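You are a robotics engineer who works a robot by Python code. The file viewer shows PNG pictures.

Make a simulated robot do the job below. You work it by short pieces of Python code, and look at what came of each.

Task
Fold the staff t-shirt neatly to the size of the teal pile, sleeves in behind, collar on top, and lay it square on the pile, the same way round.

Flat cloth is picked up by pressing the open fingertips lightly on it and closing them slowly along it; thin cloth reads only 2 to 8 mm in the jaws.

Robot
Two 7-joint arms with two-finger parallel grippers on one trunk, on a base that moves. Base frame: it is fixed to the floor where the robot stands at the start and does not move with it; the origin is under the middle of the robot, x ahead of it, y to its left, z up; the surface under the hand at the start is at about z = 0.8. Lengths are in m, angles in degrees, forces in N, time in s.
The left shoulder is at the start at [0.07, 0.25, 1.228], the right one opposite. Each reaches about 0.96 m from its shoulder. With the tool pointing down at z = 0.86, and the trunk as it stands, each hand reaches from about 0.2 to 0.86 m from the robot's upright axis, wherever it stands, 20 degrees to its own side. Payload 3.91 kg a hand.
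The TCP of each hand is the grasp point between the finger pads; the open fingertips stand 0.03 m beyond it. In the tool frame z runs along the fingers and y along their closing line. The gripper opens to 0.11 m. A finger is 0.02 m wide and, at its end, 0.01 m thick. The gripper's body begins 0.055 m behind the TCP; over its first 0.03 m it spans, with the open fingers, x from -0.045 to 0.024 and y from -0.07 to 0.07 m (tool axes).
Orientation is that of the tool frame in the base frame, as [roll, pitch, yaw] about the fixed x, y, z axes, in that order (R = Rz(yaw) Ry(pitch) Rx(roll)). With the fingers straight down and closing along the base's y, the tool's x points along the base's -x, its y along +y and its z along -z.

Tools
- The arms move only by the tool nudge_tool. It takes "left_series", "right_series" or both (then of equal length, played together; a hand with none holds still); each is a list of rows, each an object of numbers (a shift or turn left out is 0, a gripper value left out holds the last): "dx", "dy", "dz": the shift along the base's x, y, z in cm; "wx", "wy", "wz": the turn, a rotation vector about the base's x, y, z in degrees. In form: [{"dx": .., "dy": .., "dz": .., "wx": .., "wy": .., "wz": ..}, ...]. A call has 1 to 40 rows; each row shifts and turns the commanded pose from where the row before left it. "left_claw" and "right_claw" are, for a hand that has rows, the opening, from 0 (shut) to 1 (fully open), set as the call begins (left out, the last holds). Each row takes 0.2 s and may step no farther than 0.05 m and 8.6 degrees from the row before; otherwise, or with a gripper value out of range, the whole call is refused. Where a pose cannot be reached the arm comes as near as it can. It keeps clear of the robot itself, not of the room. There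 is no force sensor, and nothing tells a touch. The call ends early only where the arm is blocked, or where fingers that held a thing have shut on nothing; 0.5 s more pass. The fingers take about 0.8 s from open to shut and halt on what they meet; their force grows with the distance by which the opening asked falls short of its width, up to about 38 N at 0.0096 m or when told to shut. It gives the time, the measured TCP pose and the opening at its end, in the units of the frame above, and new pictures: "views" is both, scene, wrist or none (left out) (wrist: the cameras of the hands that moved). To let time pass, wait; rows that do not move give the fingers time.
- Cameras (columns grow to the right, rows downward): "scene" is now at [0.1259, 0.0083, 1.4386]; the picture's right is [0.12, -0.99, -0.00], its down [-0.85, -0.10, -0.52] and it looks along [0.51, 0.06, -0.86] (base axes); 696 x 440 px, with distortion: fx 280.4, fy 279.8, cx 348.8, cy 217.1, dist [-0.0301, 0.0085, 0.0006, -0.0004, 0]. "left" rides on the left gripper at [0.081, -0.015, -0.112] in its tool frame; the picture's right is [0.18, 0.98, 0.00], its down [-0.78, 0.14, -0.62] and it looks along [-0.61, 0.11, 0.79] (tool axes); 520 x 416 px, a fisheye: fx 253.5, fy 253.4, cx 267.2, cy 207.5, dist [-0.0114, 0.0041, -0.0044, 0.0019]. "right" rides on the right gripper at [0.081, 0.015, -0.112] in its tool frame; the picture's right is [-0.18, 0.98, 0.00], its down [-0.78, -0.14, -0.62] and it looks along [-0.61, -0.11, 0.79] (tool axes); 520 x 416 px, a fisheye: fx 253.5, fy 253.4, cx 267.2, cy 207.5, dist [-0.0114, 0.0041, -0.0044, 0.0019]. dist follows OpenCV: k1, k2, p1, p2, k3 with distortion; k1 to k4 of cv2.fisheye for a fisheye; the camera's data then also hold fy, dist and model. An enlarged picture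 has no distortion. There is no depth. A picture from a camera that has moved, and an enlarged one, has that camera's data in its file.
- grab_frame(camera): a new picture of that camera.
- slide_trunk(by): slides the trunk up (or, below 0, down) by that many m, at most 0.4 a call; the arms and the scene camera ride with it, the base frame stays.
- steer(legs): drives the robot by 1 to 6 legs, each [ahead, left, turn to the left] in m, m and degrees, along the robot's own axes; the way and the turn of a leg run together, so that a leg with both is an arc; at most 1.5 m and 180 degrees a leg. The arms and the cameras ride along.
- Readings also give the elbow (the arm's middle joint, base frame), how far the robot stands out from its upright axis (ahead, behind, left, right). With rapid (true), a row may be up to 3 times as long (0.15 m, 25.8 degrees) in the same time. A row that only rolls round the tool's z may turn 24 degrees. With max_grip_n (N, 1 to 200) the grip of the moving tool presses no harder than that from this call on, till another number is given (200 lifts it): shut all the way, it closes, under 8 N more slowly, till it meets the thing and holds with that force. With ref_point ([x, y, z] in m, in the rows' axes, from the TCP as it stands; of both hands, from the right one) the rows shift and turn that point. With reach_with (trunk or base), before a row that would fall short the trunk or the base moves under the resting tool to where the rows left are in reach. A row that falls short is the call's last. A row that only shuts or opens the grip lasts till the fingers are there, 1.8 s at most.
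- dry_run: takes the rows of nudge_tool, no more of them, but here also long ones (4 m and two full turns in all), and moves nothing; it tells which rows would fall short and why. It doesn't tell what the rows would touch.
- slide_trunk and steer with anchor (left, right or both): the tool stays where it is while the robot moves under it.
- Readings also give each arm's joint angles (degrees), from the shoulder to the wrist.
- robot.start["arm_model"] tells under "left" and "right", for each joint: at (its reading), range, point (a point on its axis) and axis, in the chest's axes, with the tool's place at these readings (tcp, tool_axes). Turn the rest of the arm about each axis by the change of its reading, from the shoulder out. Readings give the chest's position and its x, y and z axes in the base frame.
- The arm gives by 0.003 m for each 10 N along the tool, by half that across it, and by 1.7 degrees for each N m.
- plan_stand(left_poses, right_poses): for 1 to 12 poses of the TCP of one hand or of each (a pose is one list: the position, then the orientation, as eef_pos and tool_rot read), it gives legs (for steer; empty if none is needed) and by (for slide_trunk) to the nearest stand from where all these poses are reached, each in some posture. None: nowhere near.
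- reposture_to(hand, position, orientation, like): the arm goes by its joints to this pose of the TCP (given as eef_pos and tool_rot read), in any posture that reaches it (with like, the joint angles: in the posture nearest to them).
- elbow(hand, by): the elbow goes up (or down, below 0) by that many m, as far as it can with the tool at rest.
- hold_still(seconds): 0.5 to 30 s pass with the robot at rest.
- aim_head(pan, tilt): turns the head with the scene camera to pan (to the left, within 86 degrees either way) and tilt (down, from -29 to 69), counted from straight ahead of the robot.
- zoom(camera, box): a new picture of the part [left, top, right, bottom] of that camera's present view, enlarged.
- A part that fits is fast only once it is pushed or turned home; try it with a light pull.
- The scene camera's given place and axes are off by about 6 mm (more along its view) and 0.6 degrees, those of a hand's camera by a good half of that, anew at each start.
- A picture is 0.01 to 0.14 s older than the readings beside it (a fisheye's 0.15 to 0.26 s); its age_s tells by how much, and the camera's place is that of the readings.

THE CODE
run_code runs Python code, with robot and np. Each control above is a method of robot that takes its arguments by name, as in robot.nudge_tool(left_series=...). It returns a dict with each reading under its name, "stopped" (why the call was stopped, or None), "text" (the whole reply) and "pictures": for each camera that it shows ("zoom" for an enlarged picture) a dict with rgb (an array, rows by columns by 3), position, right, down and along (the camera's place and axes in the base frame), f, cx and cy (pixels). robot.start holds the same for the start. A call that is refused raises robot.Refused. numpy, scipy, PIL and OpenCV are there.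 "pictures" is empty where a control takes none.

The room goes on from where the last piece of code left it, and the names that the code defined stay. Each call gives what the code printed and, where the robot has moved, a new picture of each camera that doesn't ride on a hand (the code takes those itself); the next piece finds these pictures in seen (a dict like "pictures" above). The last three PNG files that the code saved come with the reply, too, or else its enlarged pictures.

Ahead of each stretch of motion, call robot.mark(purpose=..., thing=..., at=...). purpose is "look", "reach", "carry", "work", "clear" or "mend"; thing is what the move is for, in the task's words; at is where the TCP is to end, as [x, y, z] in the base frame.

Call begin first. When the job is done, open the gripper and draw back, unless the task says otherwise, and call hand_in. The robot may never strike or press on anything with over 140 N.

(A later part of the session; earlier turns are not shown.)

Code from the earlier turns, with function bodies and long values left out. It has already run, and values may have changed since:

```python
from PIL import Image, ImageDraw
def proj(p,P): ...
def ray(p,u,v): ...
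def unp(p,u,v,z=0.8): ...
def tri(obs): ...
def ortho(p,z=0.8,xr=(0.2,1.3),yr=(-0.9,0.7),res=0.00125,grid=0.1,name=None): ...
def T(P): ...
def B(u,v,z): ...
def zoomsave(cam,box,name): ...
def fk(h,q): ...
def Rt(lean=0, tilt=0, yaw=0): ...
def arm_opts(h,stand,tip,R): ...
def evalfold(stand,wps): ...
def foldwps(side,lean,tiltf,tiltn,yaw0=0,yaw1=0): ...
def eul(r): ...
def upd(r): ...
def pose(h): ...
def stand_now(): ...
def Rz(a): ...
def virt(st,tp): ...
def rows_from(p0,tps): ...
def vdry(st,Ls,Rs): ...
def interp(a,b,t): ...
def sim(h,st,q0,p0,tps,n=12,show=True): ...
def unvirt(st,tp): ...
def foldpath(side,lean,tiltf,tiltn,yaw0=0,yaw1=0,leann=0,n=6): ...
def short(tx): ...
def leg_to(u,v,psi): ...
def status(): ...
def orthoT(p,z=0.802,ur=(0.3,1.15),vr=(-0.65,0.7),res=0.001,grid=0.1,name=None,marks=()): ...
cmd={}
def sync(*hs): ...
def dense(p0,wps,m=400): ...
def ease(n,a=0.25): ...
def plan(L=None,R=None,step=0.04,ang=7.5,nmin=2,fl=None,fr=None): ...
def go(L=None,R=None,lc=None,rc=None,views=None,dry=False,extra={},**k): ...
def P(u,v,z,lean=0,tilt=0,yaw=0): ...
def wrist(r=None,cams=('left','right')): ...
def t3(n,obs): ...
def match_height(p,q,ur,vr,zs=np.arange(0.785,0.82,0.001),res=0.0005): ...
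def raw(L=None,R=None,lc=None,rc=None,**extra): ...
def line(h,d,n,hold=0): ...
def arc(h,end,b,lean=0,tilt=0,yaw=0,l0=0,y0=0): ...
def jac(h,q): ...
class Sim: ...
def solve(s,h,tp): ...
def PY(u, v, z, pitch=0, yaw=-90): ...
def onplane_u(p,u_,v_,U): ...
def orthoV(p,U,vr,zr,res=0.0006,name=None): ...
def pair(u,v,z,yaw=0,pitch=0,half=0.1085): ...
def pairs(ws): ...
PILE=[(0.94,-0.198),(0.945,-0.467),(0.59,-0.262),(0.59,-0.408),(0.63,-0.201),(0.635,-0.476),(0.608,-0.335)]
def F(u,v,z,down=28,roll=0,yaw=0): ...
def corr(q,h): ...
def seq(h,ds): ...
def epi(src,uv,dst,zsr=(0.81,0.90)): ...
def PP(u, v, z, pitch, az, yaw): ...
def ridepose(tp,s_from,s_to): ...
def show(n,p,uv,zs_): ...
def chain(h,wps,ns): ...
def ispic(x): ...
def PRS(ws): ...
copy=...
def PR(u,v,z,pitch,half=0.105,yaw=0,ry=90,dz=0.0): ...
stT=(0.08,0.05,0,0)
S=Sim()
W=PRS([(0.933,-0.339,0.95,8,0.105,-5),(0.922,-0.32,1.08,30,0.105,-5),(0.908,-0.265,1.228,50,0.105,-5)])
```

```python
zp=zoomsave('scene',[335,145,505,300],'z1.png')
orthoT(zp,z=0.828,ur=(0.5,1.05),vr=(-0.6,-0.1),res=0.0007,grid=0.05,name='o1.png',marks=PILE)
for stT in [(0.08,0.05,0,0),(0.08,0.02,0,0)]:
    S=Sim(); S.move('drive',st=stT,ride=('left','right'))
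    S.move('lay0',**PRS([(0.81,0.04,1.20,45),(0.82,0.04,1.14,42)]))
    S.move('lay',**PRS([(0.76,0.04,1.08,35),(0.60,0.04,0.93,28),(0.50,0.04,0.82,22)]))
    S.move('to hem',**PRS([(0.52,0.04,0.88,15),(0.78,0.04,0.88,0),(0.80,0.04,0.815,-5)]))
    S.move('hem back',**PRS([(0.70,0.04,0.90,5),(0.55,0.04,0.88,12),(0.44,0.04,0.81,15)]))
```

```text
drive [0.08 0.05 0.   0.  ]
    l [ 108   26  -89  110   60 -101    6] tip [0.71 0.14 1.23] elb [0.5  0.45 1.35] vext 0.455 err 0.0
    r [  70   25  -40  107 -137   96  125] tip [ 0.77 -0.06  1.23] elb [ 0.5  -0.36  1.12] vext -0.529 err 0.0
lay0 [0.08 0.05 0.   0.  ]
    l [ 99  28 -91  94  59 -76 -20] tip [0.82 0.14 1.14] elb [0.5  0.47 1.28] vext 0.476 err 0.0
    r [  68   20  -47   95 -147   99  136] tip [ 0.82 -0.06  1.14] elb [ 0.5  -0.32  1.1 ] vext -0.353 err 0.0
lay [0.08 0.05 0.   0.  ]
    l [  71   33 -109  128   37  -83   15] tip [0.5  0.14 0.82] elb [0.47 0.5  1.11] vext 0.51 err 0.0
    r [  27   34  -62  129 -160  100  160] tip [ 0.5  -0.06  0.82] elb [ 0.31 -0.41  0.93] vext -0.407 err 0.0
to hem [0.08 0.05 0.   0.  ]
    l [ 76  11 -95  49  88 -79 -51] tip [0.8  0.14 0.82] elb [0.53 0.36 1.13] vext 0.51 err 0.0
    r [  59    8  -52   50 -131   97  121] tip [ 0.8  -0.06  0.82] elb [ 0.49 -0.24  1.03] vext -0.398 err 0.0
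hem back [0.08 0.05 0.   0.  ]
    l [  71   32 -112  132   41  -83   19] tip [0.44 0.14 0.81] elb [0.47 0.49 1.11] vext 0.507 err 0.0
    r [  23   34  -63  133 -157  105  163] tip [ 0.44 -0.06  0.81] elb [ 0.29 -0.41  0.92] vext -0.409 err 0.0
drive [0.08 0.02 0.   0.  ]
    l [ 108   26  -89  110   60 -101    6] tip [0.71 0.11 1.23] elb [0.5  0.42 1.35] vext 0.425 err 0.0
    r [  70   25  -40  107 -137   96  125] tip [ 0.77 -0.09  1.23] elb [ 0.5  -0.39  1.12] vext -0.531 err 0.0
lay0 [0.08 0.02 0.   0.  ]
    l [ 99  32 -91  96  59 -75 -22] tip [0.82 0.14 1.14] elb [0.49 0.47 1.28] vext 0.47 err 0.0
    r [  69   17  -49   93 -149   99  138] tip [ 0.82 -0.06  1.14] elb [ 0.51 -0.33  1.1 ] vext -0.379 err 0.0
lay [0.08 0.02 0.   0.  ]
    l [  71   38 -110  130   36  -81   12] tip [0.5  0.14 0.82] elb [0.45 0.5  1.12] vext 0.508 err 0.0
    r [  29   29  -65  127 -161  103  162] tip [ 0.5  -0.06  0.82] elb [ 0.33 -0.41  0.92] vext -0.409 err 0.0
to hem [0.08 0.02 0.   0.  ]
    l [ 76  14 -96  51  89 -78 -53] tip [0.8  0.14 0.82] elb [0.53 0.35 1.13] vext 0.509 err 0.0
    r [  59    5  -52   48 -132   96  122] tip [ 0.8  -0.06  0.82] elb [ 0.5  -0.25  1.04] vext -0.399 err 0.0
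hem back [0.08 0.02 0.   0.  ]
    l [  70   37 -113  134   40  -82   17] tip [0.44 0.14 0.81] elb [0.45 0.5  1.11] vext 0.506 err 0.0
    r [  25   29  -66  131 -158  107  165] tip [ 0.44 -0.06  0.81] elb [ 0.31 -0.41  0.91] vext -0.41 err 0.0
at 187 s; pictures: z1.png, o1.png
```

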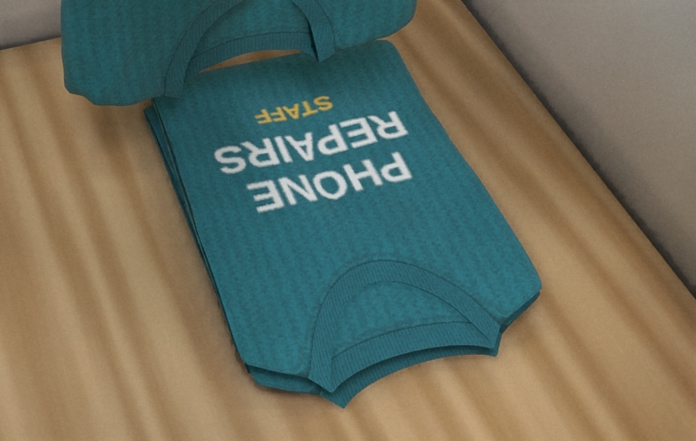

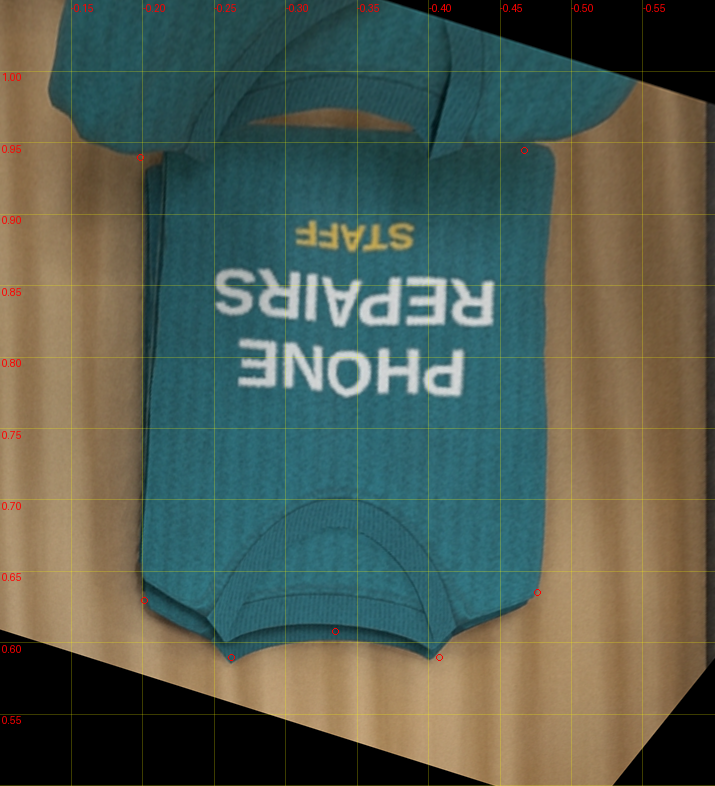

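```python
stT=(0.08,0.05,0,0)
robot.mark(purpose='mend',thing='staff t-shirt',at=B(0.70,0.14,1.245).tolist())
r=upd(robot.steer(legs=[leg_to(*stT[:3])])); sync(); print(r['stopped']); status()
print(np.linalg.norm(cmd['left'][0]-cmd['right'][0]))
w=wrist()
```

```text
None
t 189.6 stand [ 0.086  0.052 -1.1   -0.001]
left tip [0.7133 0.1276 1.2258] z [ 0.73  0.22 -0.64] y [0.62 0.18 0.77] gap 0.006 elbow [0.511 0.448 1.348] [109.0, 25.6, -88.8, 111.5, 59.7, -102.4, 7.4]
right tip [ 0.7728 -0.0726  1.2271] z [ 0.74  0.22 -0.64] y [-0.62 -0.18 -0.77] gap 0.007 elbow [ 0.497 -0.366  1.117] [70.2, 25.5, -39.9, 108.4, -136.5, 96.9, 126.1]
0.20885709721654763
at 191 s; pictures: scene, left.png, right.png
```

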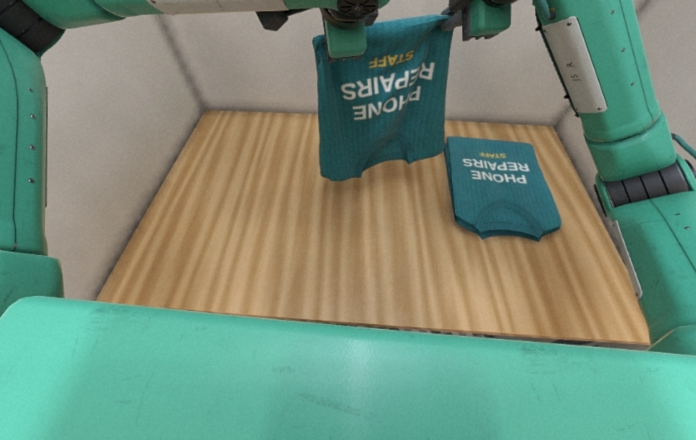

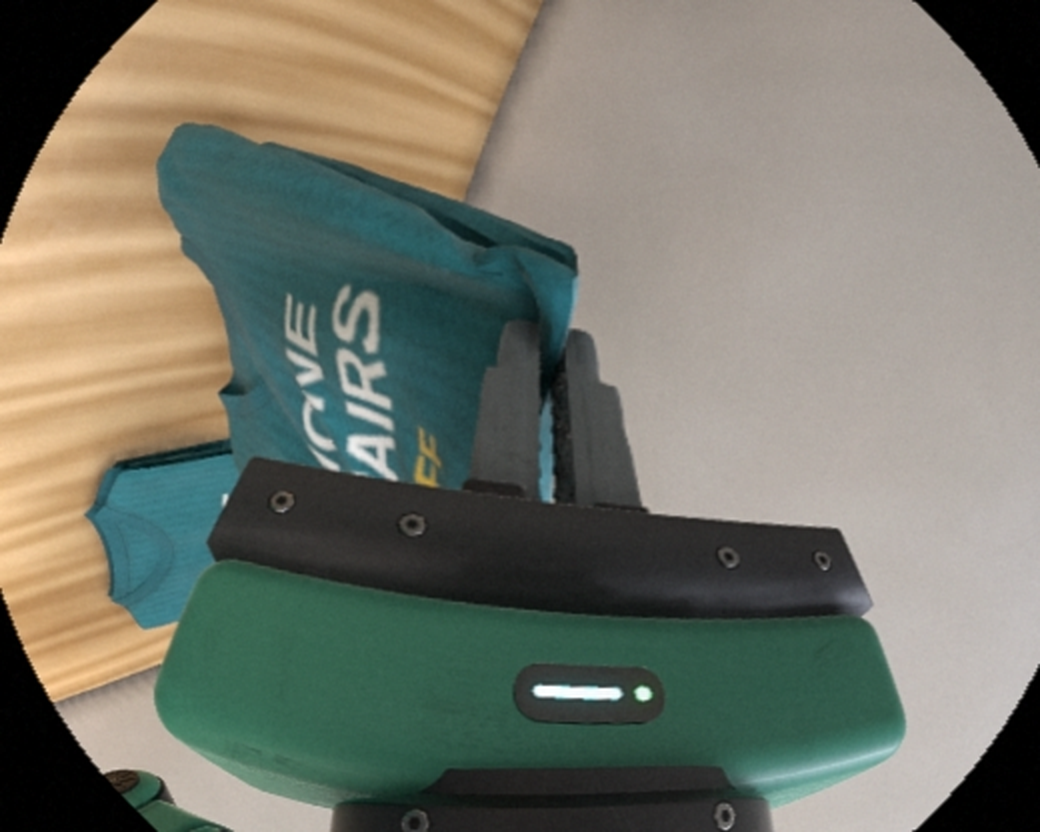

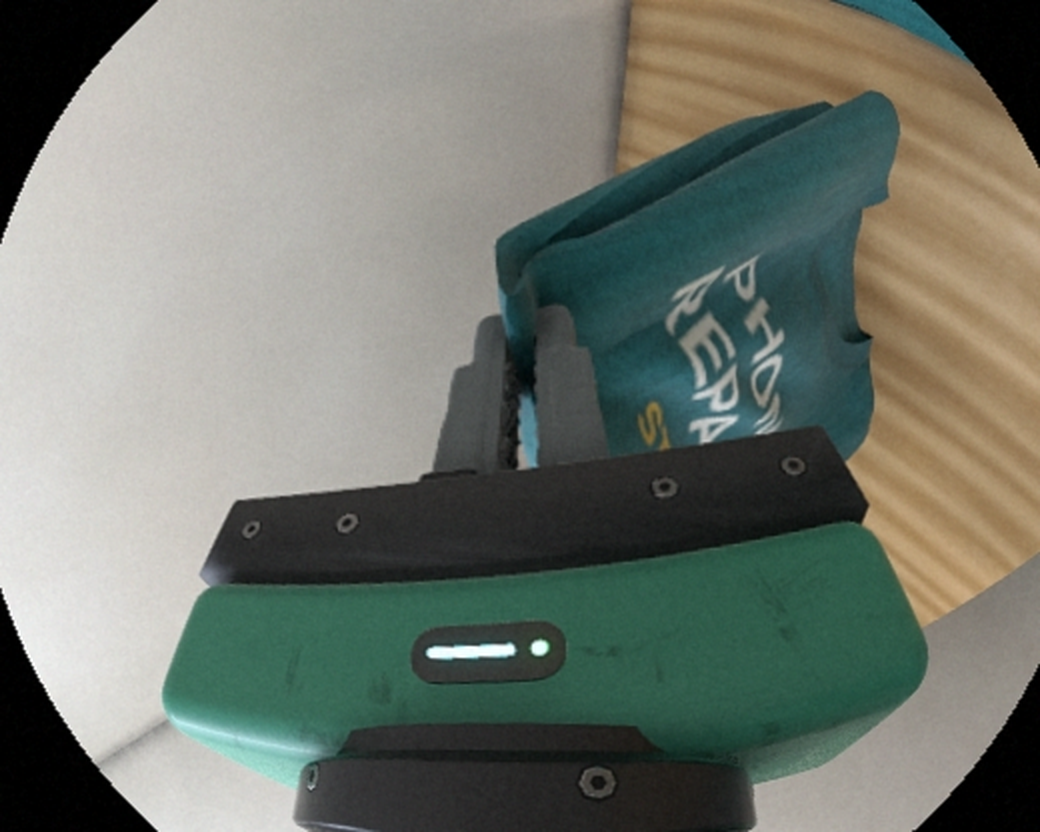

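```python
W1_=PRS([(0.81,0.04,1.21,48,0.1045,7),(0.865,0.05,1.172,45,0.1045,0)])
W2_=PRS([(0.84,0.05,1.13,42,0.1045),(0.75,0.05,1.045,36,0.1045),(0.60,0.05,0.905,28,0.1045),(0.51,0.05,0.822,22,0.1045)])
robot.mark(purpose='mend',thing='staff t-shirt',at=B(0.50,0.155,0.85).tolist())
r=go(**W1_,step=0.025)
if r is not None and not r['stopped']:
    r=go(**W2_,step=0.028)
status()
zs=zoomsave('scene',[240,150,460,340],'z1.png')
w=wrist()
```

```text
t 201.2 stand [ 0.086  0.052 -1.1   -0.001]
left tip [0.509  0.1551 0.8225] z [ 0.38 -0.   -0.93] y [0.93 0.   0.38] gap 0.0058 elbow [0.479 0.513 1.111] [70.9, 35.8, -108.8, 130.4, 36.1, -83.6, 15.1]
right tip [ 0.5091 -0.0552  0.822 ] z [ 0.38 -0.   -0.93] y [-0.93 -0.   -0.38] gap 0.007 elbow [ 0.336 -0.403  0.936] [31.7, 32.5, -67.1, 129.1, -158.6, 101.0, 162.7]
at 201 s; pictures: scene, z1.png, left.png, right.png
```

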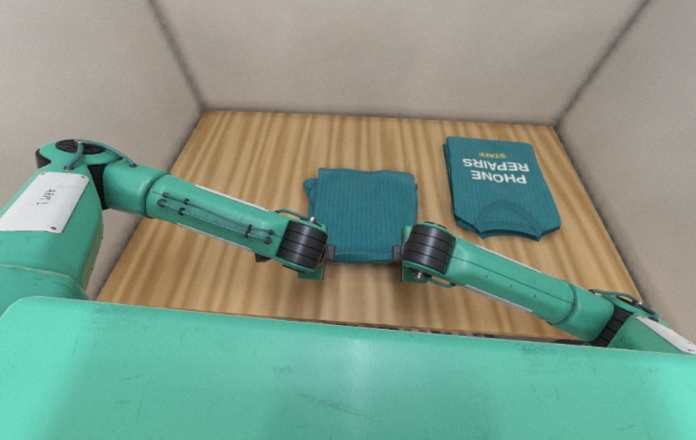

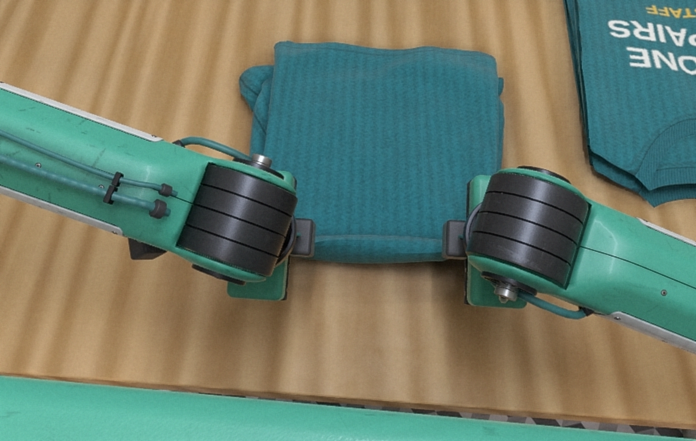

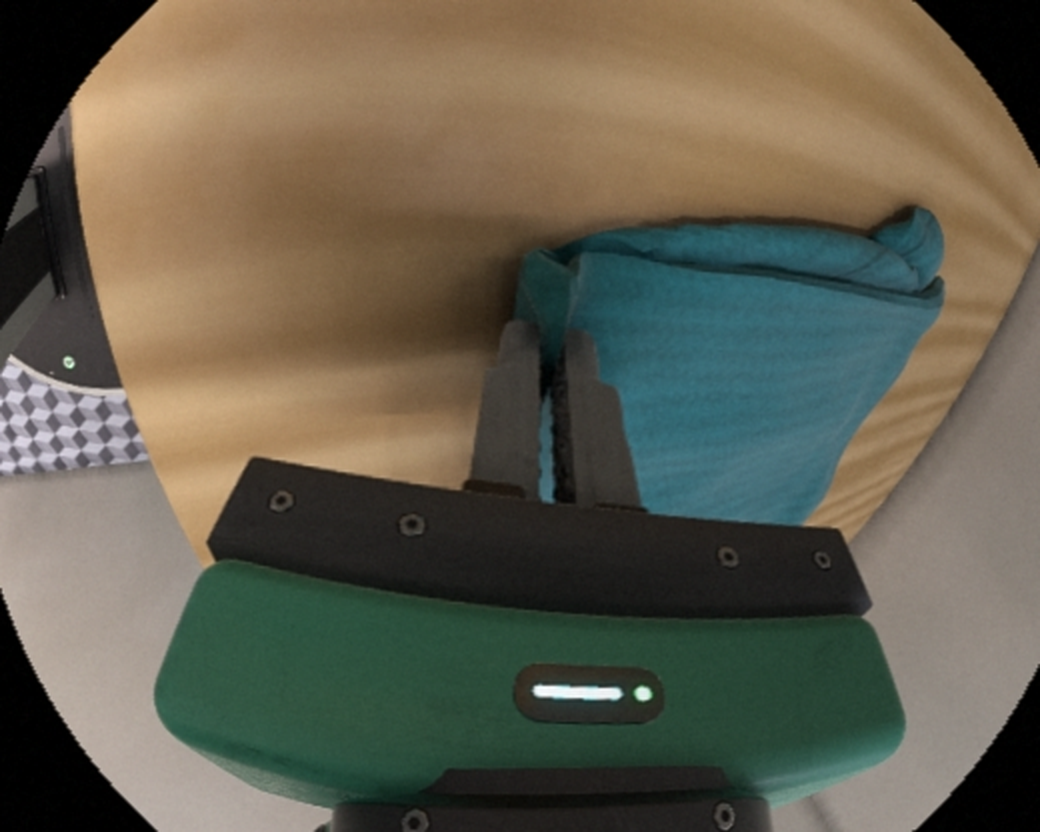

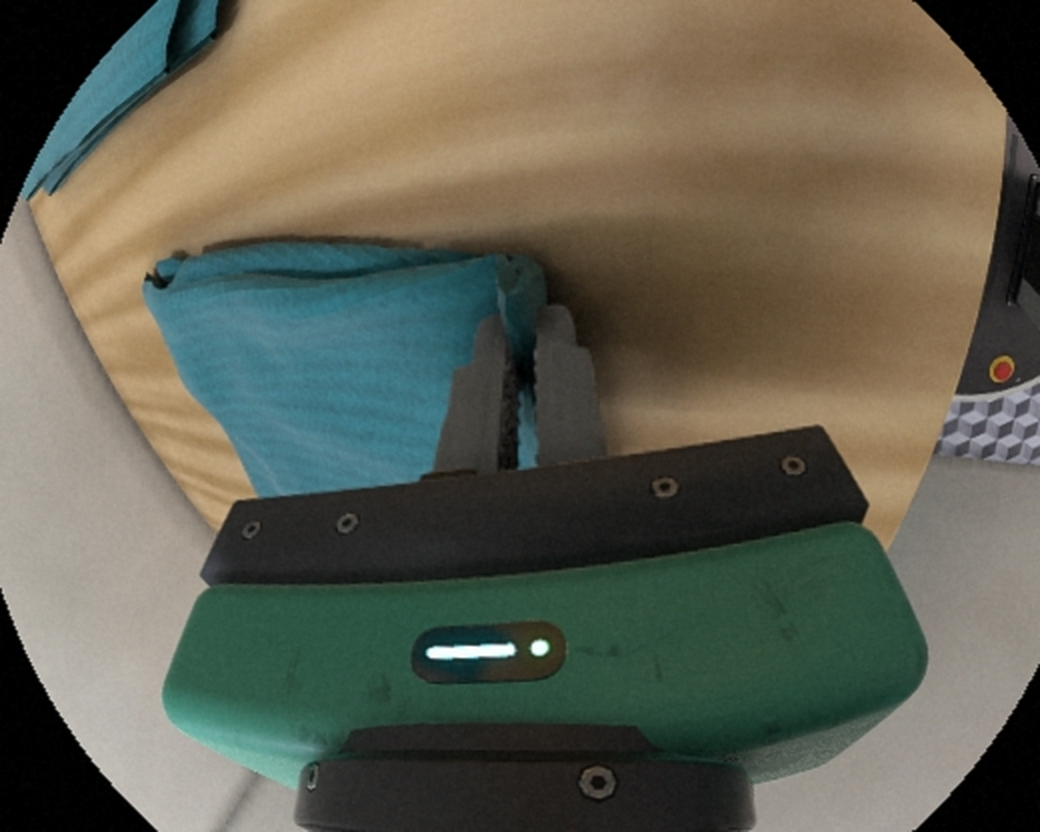

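```python
orthoT(zs,z=0.815,ur=(0.42,0.92),vr=(-0.2,0.3),res=0.0006,grid=0.05,name='o1.png')
zl=zoomsave('left',[370,70,500,190],'z2.png')
zr=zoomsave('right',[50,90,180,210],'z3.png')
```

```text
at 201 s; pictures: o1.png, z2.png, z3.png
```

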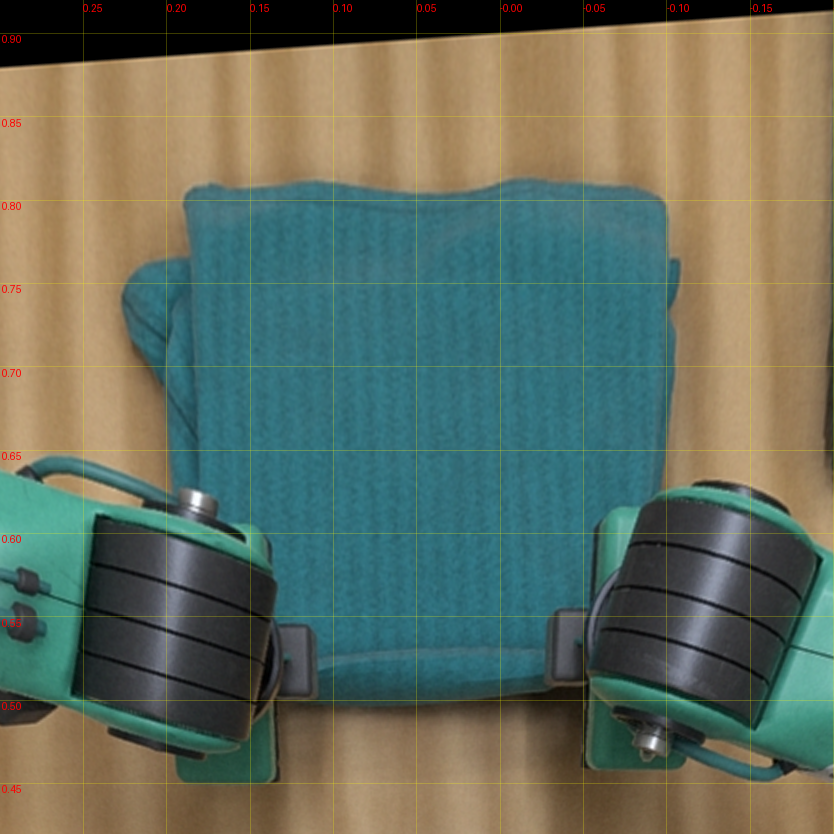

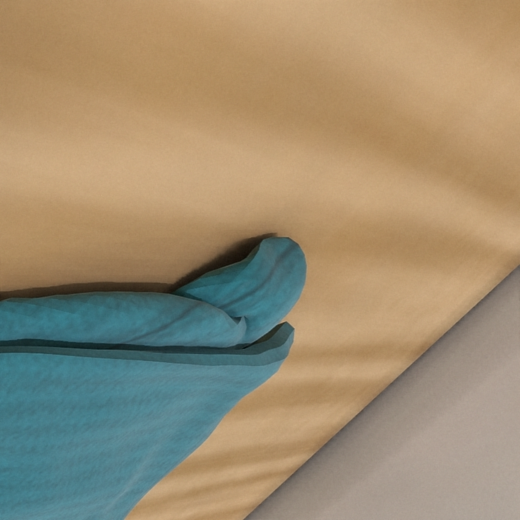

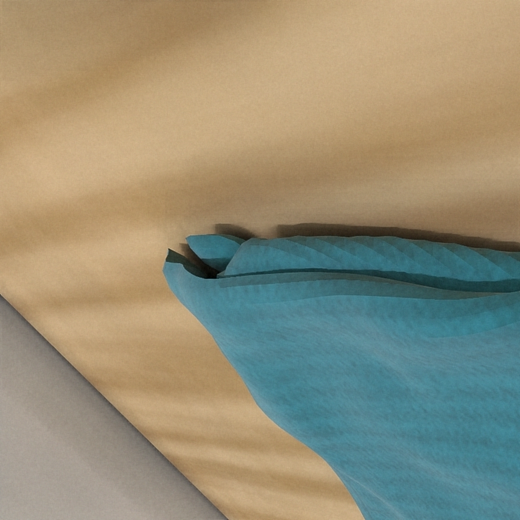

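```python
for uv in [(170,97),(322,60),(100,105),(410,20)]:
    print([onplane_u(zp,*uv,U).round(3).tolist() for U in (0.88,0.91)])
print('left cam',[T(unp(w['left'],*uv,z)).round(3) for uv in [(472,148)] for z in (0.81,0.82)])
Wa=PRS([(0.58,0.05,0.93,28,0.1045),(0.75,0.05,1.08,40,0.1045),(0.90,0.05,1.175,52,0.1045),(0.95,0.05,1.18,55,0.1045)])
Wb=PRS([(0.92,0.05,1.14,52,0.1045),(0.80,0.05,1.105,44,0.1045),(0.70,0.05,1.02,36,0.1045),(0.59,0.05,0.91,28,0.1045),(0.51,0.05,0.822,22,0.1045)])
S=Sim(); S.move('up',**Wa); S.move('down',**Wb); go(**Wa,dry=True)
```

```text
[[0.88, -0.212, 0.9], [0.91, -0.223, 0.864]]
[[0.88, -0.363, 0.9], [0.91, -0.384, 0.864]]
[[0.88, -0.146, 0.911], [0.91, -0.153, 0.876]]
[[0.88, -0.447, 0.927], [0.91, -0.473, 0.893]]
left cam [array([0.85 , 0.188, 0.81 ]), array([0.82 , 0.192, 0.82 ])]
up [ 0.09  0.05 -1.1  -0.  ]
    l [ 98  24 -91  75  49 -63 -27] tip [0.95 0.15 1.18] elb [0.53 0.44 1.28] vext 0.522 err 0.0
    r [  76   14  -52   73 -154   76  132] tip [ 0.95 -0.05  1.18] elb [ 0.53 -0.29  1.14] vext -0.397 err 0.0
down [ 0.09  0.05 -1.1  -0.  ]
    l [  70   36 -108  129   37  -83   14] tip [0.51 0.15 0.82] elb [0.48 0.51 1.11] vext 0.52 err 0.0
    r [  31   32  -66  128 -158  100  161] tip [ 0.51 -0.05  0.82] elb [ 0.33 -0.4   0.93] vext -0.4 err 0.0
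DRY 19 every row is in reach
at 201 s; pictures: scene
```

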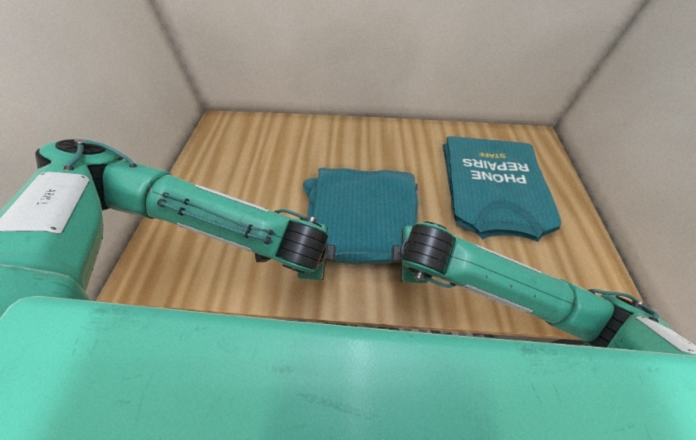

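```python
robot.mark(purpose='mend',thing='staff t-shirt',at=B(0.925,0.155,1.2).tolist())
Wa=PRS([(0.58,0.05,0.93,28,0.1045),(0.75,0.05,1.08,40,0.1045),(0.89,0.05,1.17,52,0.1045),(0.94,0.05,1.18,55,0.1045)])
r=go(**Wa,step=0.04); status()
zs=zoomsave('scene',[250,0,470,200],'z1.png')
w=wrist()
```

```text
t 206.1 stand [ 0.086  0.052 -1.1   -0.001]
left tip [0.9391 0.1545 1.1797] z [ 0.82  0.   -0.58] y [ 0.58 -0.    0.82] gap 0.0057 elbow [0.528 0.448 1.282] [98.7, 25.6, -91.1, 80.0, 48.9, -65.0, -24.8]
right tip [ 0.9401 -0.0546  1.1787] z [ 0.82 -0.   -0.57] y [-0.57  0.   -0.82] gap 0.0069 elbow [ 0.529 -0.3    1.146] [76.2, 15.8, -53.9, 77.6, -152.9, 78.6, 134.8]
at 207 s; pictures: scene, z1.png, left.png, right.png
```

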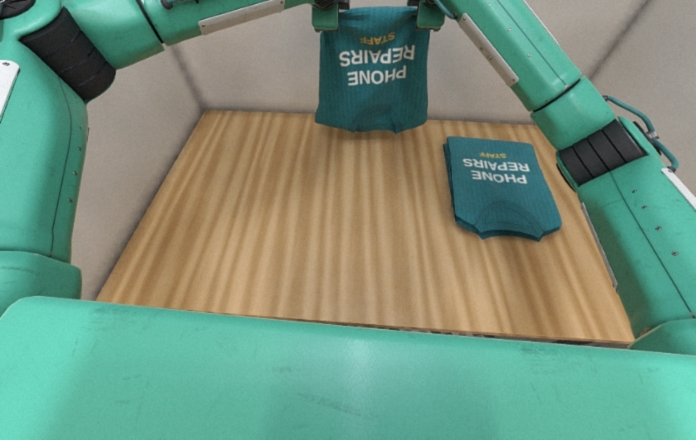

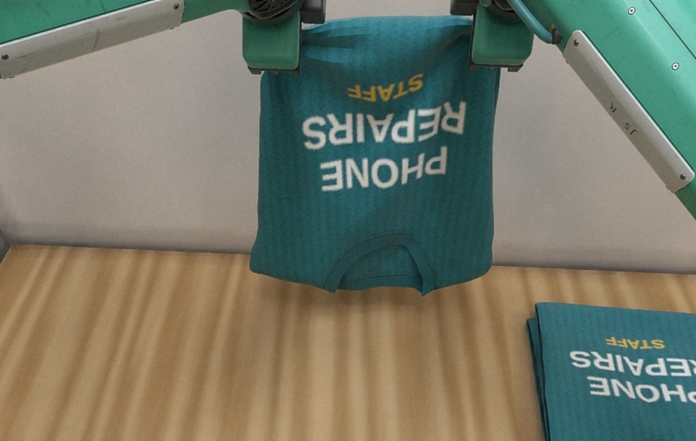

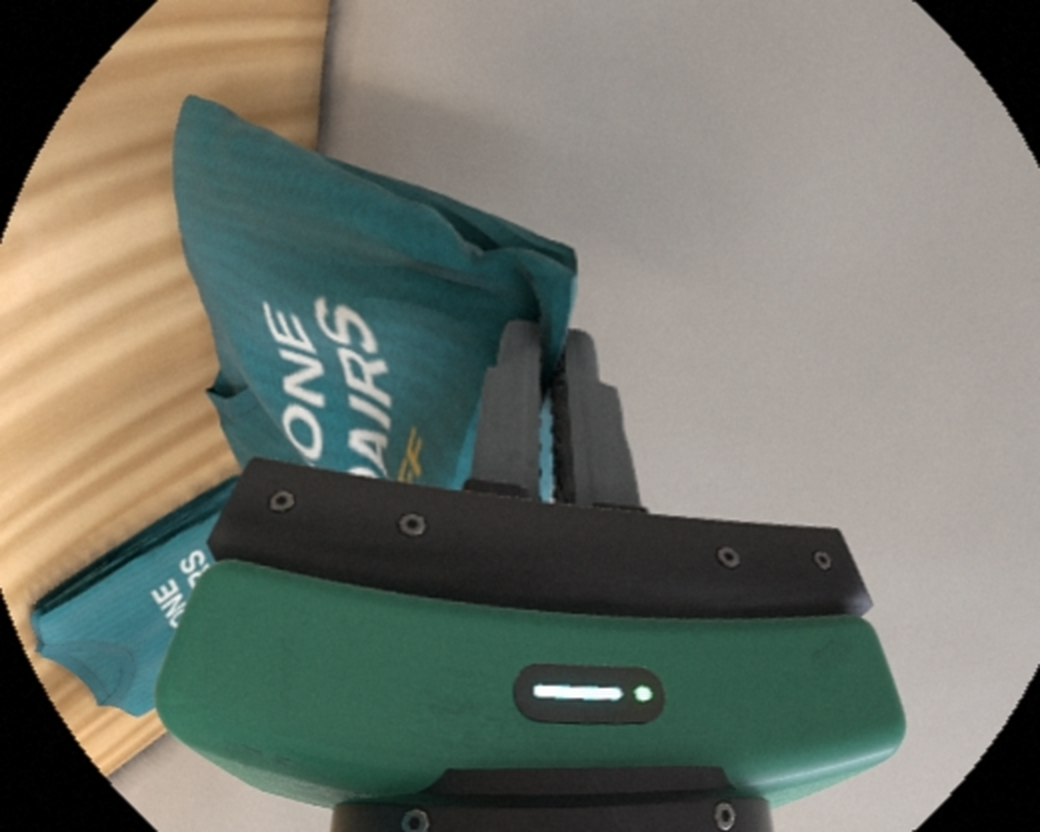

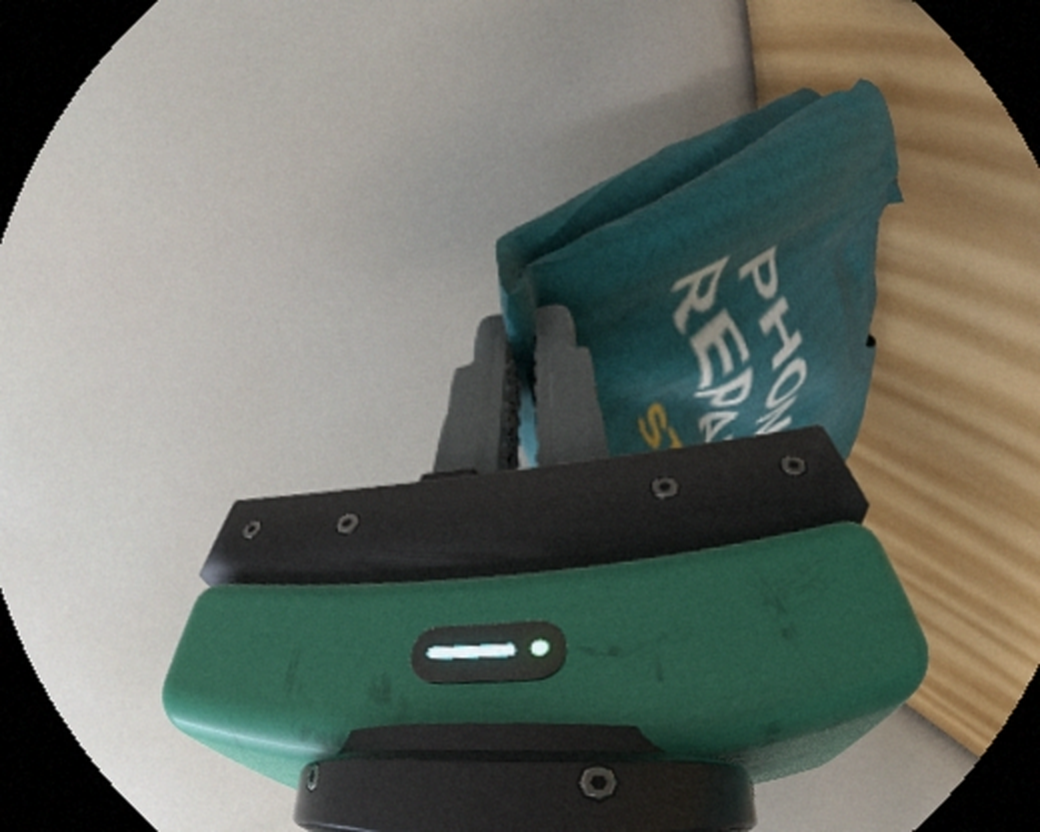

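```python
wl=corr(w['left'],'left'); wr=corr(w['right'],'right')
t3('L sh',[(zs,251,270),(wl,190/2,96/2)])
t3('R sh',[(zs,490,270),(wr,864/2,80/2)])
t3('R tip',[(zs,425,296),(wr,902/2,202/2)])
t3('R tip b',[(zs,425,296),(wl,206/2,390/2)])
t3('R tip c',[(wr,902/2,202/2),(wl,206/2,390/2)])
```

```text
L sh [0.936  0.2142 0.8836] [0.0051 0.0051]
R sh [ 0.9397 -0.1268  0.9009] [0.0016 0.0016]
R tip [ 0.9196 -0.0407  0.8677] [0.0015 0.0015]
R tip b [ 0.9314 -0.0414  0.8538] [0.0037 0.0037]
R tip c [ 0.9264 -0.0361  0.855 ] [0.0025 0.0025]
at 207 s; pictures: none, as the robot has not moved
```

```python
Wb=PRS([(0.915,0.05,1.128,53,0.1045),(0.85,0.05,1.101,48,0.1045),(0.73,0.05,1.06,40,0.1045),(0.65,0.05,0.99,33,0.1045),(0.57,0.05,0.90,27,0.1045),(0.51,0.05,0.822,22,0.1045)])
robot.mark(purpose='mend',thing='staff t-shirt',at=B(0.50,0.155,0.85).tolist())
r=go(**Wb,step=0.036); status()
zs=zoomsave('scene',[250,140,470,300],'z1.png')
orthoT(zs,z=0.815,ur=(0.42,0.92),vr=(-0.2,0.3),res=0.0006,grid=0.05,name='o1.png')
zl=zoomsave('left',[240,60,520,270],'z2.png')
zr=zoomsave('right',[20,60,300,270],'z3.png')
```

```text
t 212.2 stand [ 0.086  0.052 -1.1   -0.001]
left tip [0.5085 0.1552 0.8224] z [ 0.38 -0.   -0.93] y [0.93 0.   0.38] gap 0.0057 elbow [0.479 0.512 1.112] [71.0, 35.7, -109.0, 130.5, 36.2, -83.7, 15.3]
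right tip [ 0.5089 -0.0546  0.8212] z [ 0.38  0.   -0.93] y [-0.93 -0.   -0.38] gap 0.0067 elbow [ 0.343 -0.407  0.943] [33.5, 33.3, -69.1, 129.1, -157.7, 99.9, 164.3]
at 212 s; pictures: scene, o1.png, z2.png, z3.png
```

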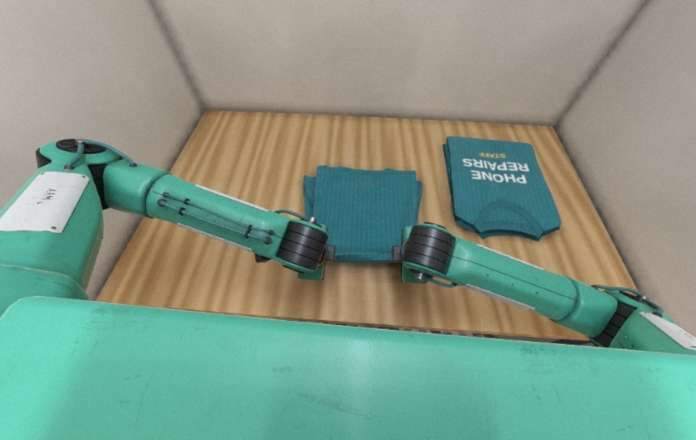

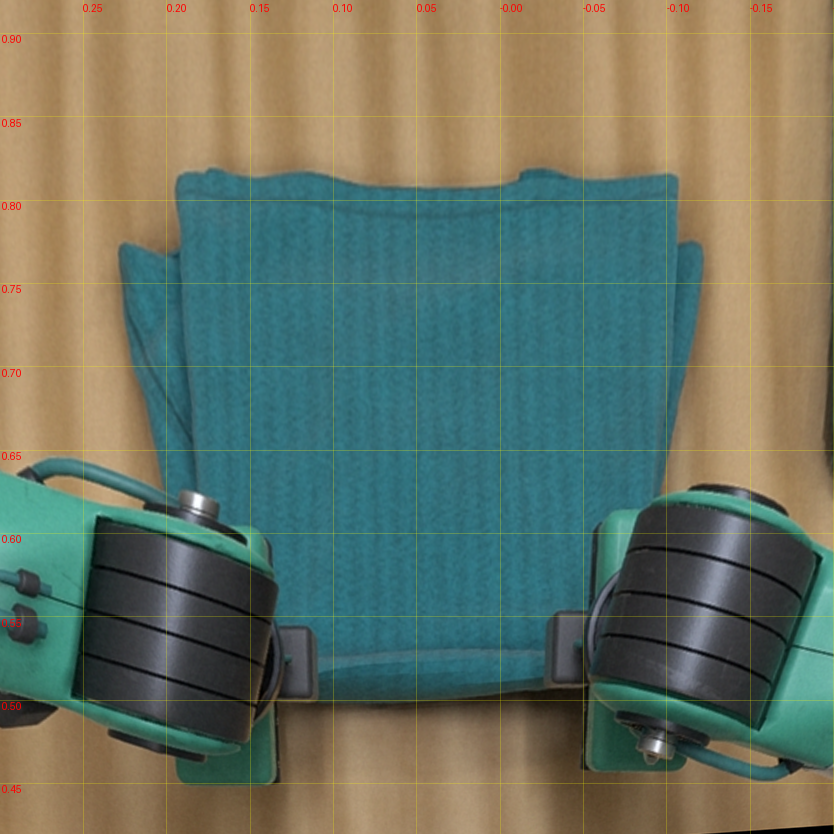

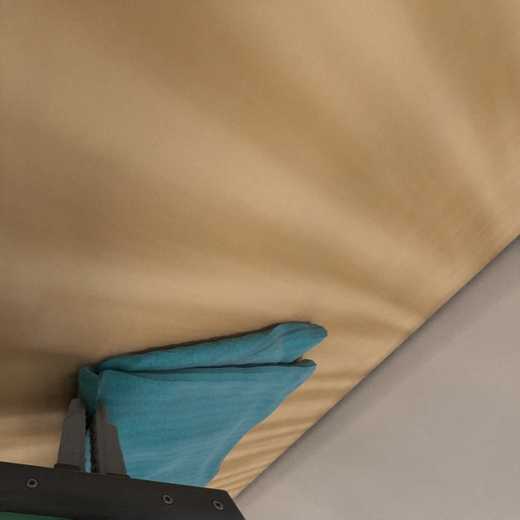

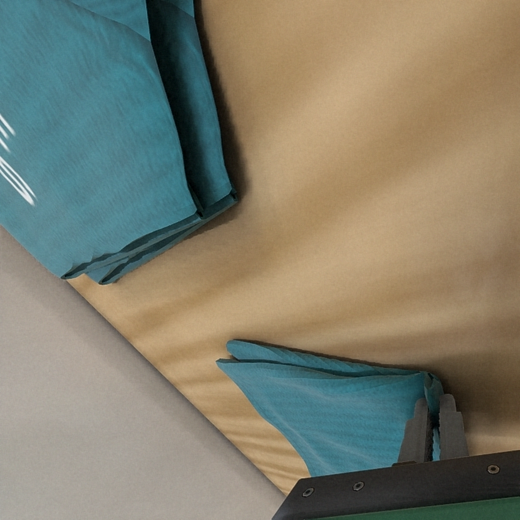

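```python
robot.mark(purpose='mend',thing='hem of the staff t-shirt',at=B(0.815,0.172,0.88).tolist())
r=raw(L=line('left',(-0.002,0,0.004),2),R=line('right',(-0.002,0,0.004),2),lc=0.045/0.11,rc=0.045/0.11)
Wc=PRS([(0.505,0.05,0.865,20,0.1045),(0.62,0.047,0.885,10,0.115),(0.78,0.045,0.87,-3,0.126),(0.812,0.045,0.848,-6,0.127)])
r=go(**Wc,step=0.04); status()
w=wrist()
zs=zoomsave('scene',[250,140,470,300],'z1.png')
```

```text
t 216.9 stand [ 0.086  0.052 -1.1   -0.001]
left tip [0.8099 0.1724 0.8472] z [-0.11 -0.   -0.99] y [ 0.99 -0.   -0.11] gap 0.0447 elbow [0.541 0.394 1.147] [78.3, 17.5, -93.1, 56.2, 88.3, -82.7, -50.1]
right tip [ 0.8108 -0.0822  0.8472] z [-0.1  -0.   -0.99] y [-0.99 -0.    0.1 ] gap 0.0449 elbow [ 0.506 -0.266  1.056] [62.8, 10.9, -56.4, 53.7, -124.7, 98.8, 122.4]
at 217 s; pictures: scene, left.png, right.png, z1.png
```

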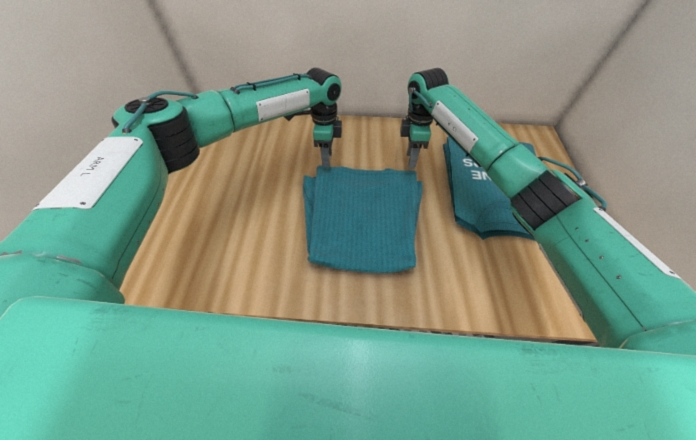

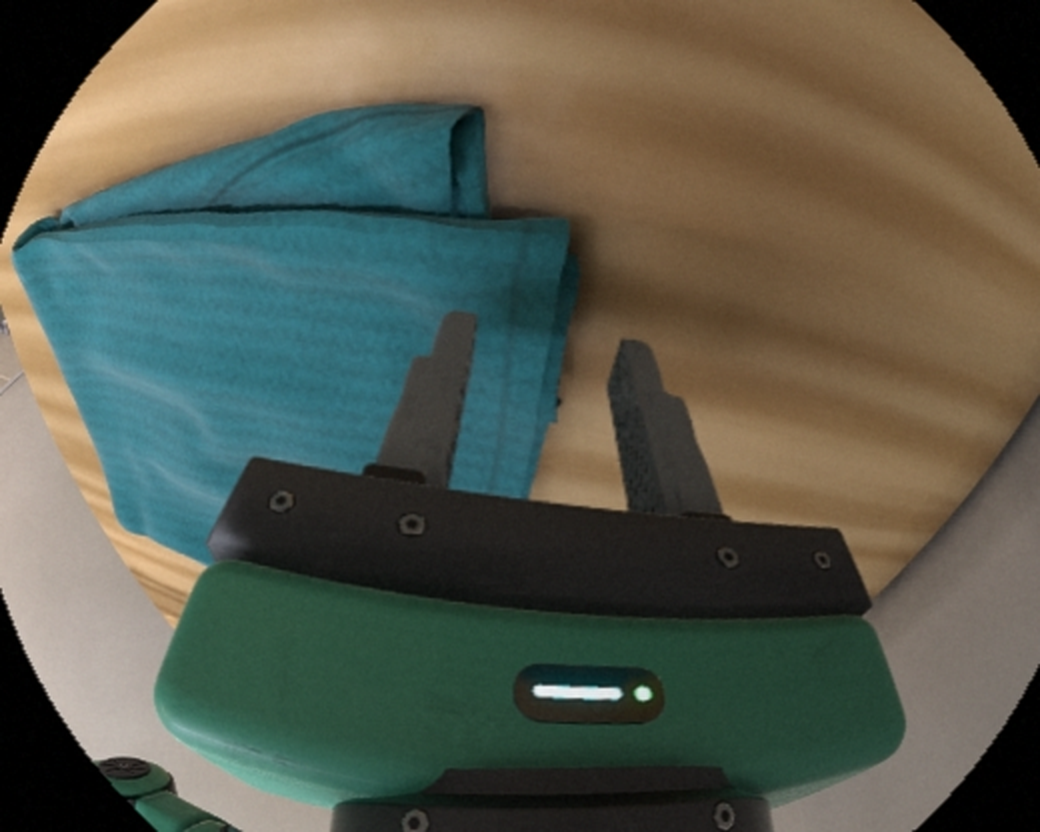

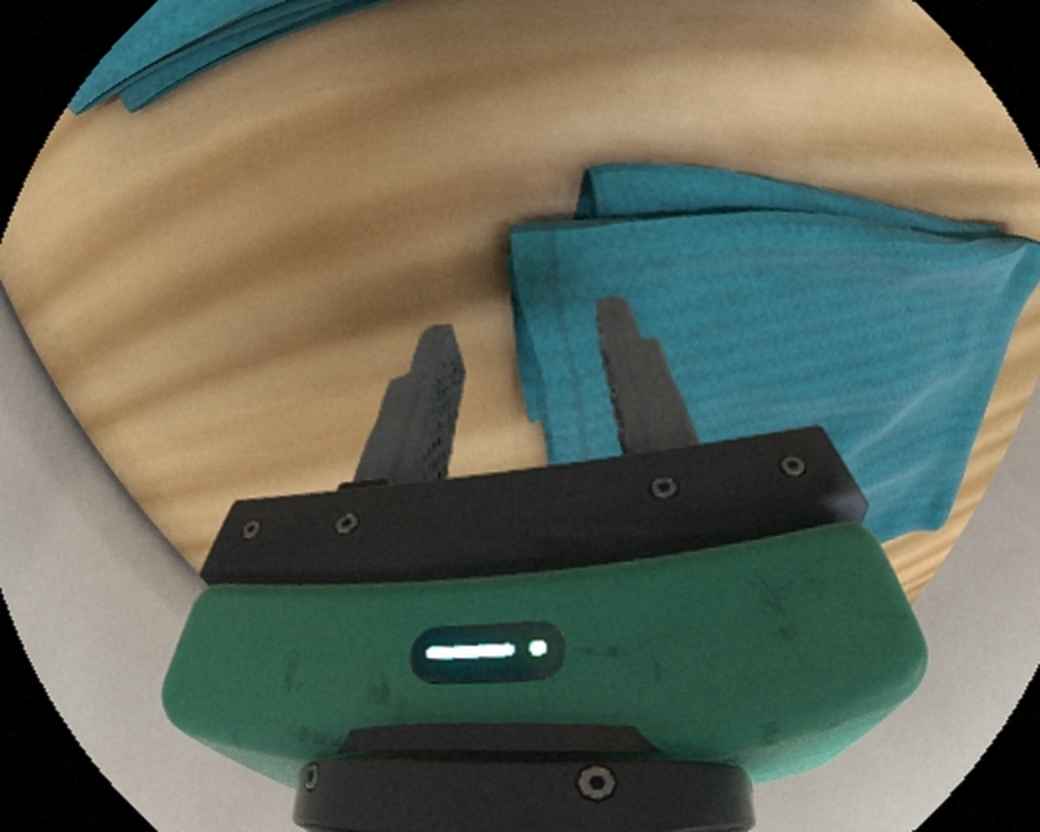

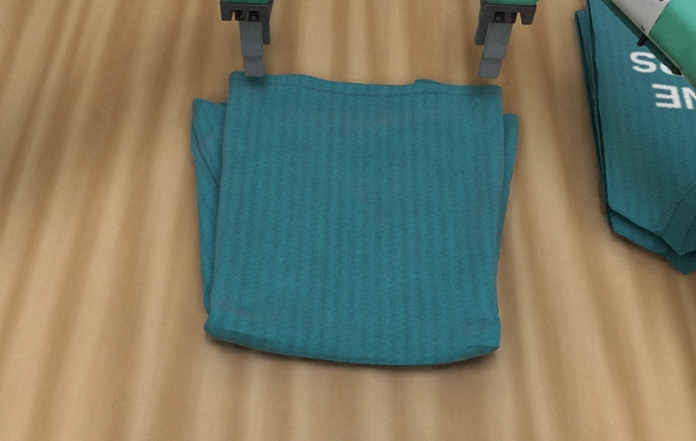

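```python
wl=corr(w['left'],'left'); wr=corr(w['right'],'right')
t3('hem L',[(zs,230,72),(wl,570/2,221/2)]); t3('hem R',[(zs,501,87),(wr,510/2,227/2)])
t3('sh L',[(zs,193,99),(wl,478/2,108/2)]); t3('sh R',[(zs,518,114),(wr,586/2,168/2)])
a=orthoT(wl,z=0.812,ur=(0.7,0.87),vr=(0.08,0.26),res=0.0004,grid=0.02)
b=orthoT(wr,z=0.809,ur=(0.7,0.87),vr=(-0.16,0.02),res=0.0004,grid=0.02)
I=Image.new('RGB',(a.width+b.width,a.height)); I.paste(a,(0,0)); I.paste(b,(a.width,0)); I.save('o2.png')
orthoT(zs,z=0.815,ur=(0.42,0.92),vr=(-0.2,0.3),res=0.0006,grid=0.05,name='o1.png')
```

```text
hem L [0.8122 0.1993 0.8134] [0.0057 0.0057]
hem R [ 0.809  -0.1077  0.8175] [0.0015 0.0015]
sh L [0.7724 0.2346 0.8125] [0.0049 0.0049]
sh R [ 0.7779 -0.124   0.811 ] [0.0001 0.0001]
at 217 s; pictures: o2.png, o1.png
```

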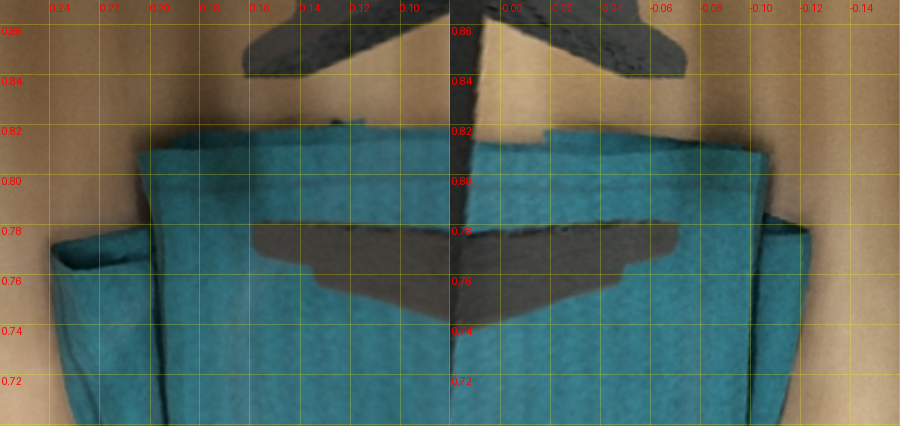

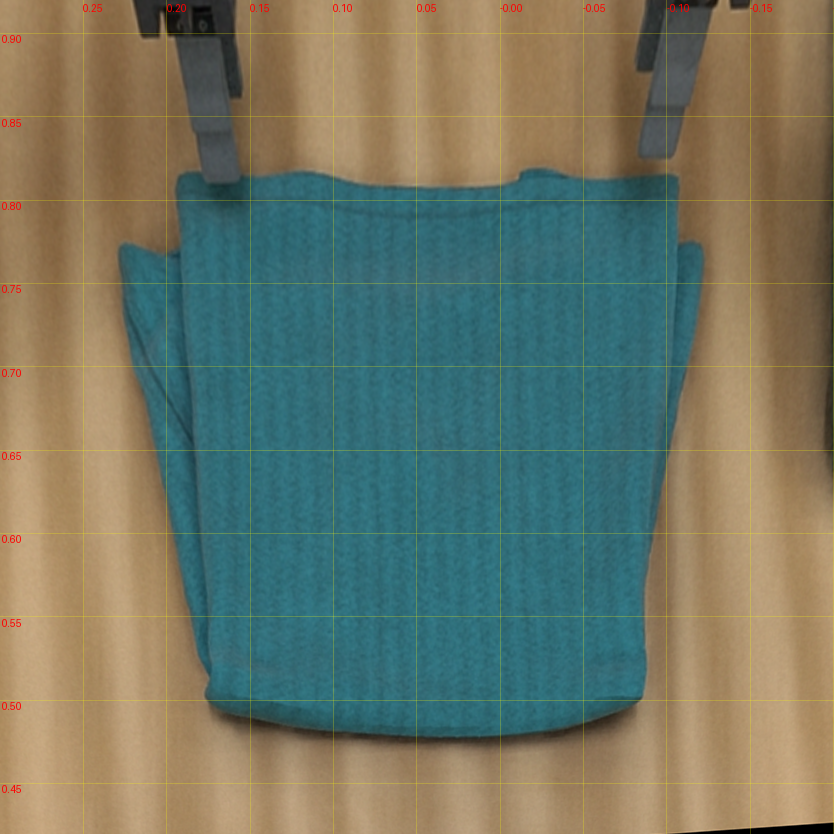

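```python
Lf=[PY(0.815,0.179,0.825,-9,-90),PY(0.813,0.18,0.808,-10,-90)]
Rf=[PY(0.816,-0.085,0.823,-9,90),PY(0.814,-0.086,0.804,-10,90)]
r=raw(L=chain('left',Lf,(2,3)),R=chain('right',Rf,(2,3)),lc=0.034/0.11,rc=0.034/0.11); status()
zl=zoomsave('left',[170,70,390,240],'z2.png')
zr=zoomsave('right',[160,70,380,240],'z3.png')
```

```text
t 218.3 stand [ 0.086  0.052 -1.1   -0.001]
left tip [0.8122 0.18   0.8076] z [-0.18 -0.   -0.98] y [ 0.98 -0.   -0.18] gap 0.0338 elbow [0.54  0.368 1.123] [74.9, 13.6, -92.5, 46.1, 89.2, -83.6, -56.5]
right tip [ 0.8134 -0.0857  0.8031] z [-0.17 -0.   -0.99] y [-0.99 -0.    0.17] gap 0.0338 elbow [ 0.509 -0.24   1.054] [62.9, 7.1, -57.7, 42.2, -124.4, 95.6, 117.0]
at 218 s; pictures: scene, z2.png, z3.png
```

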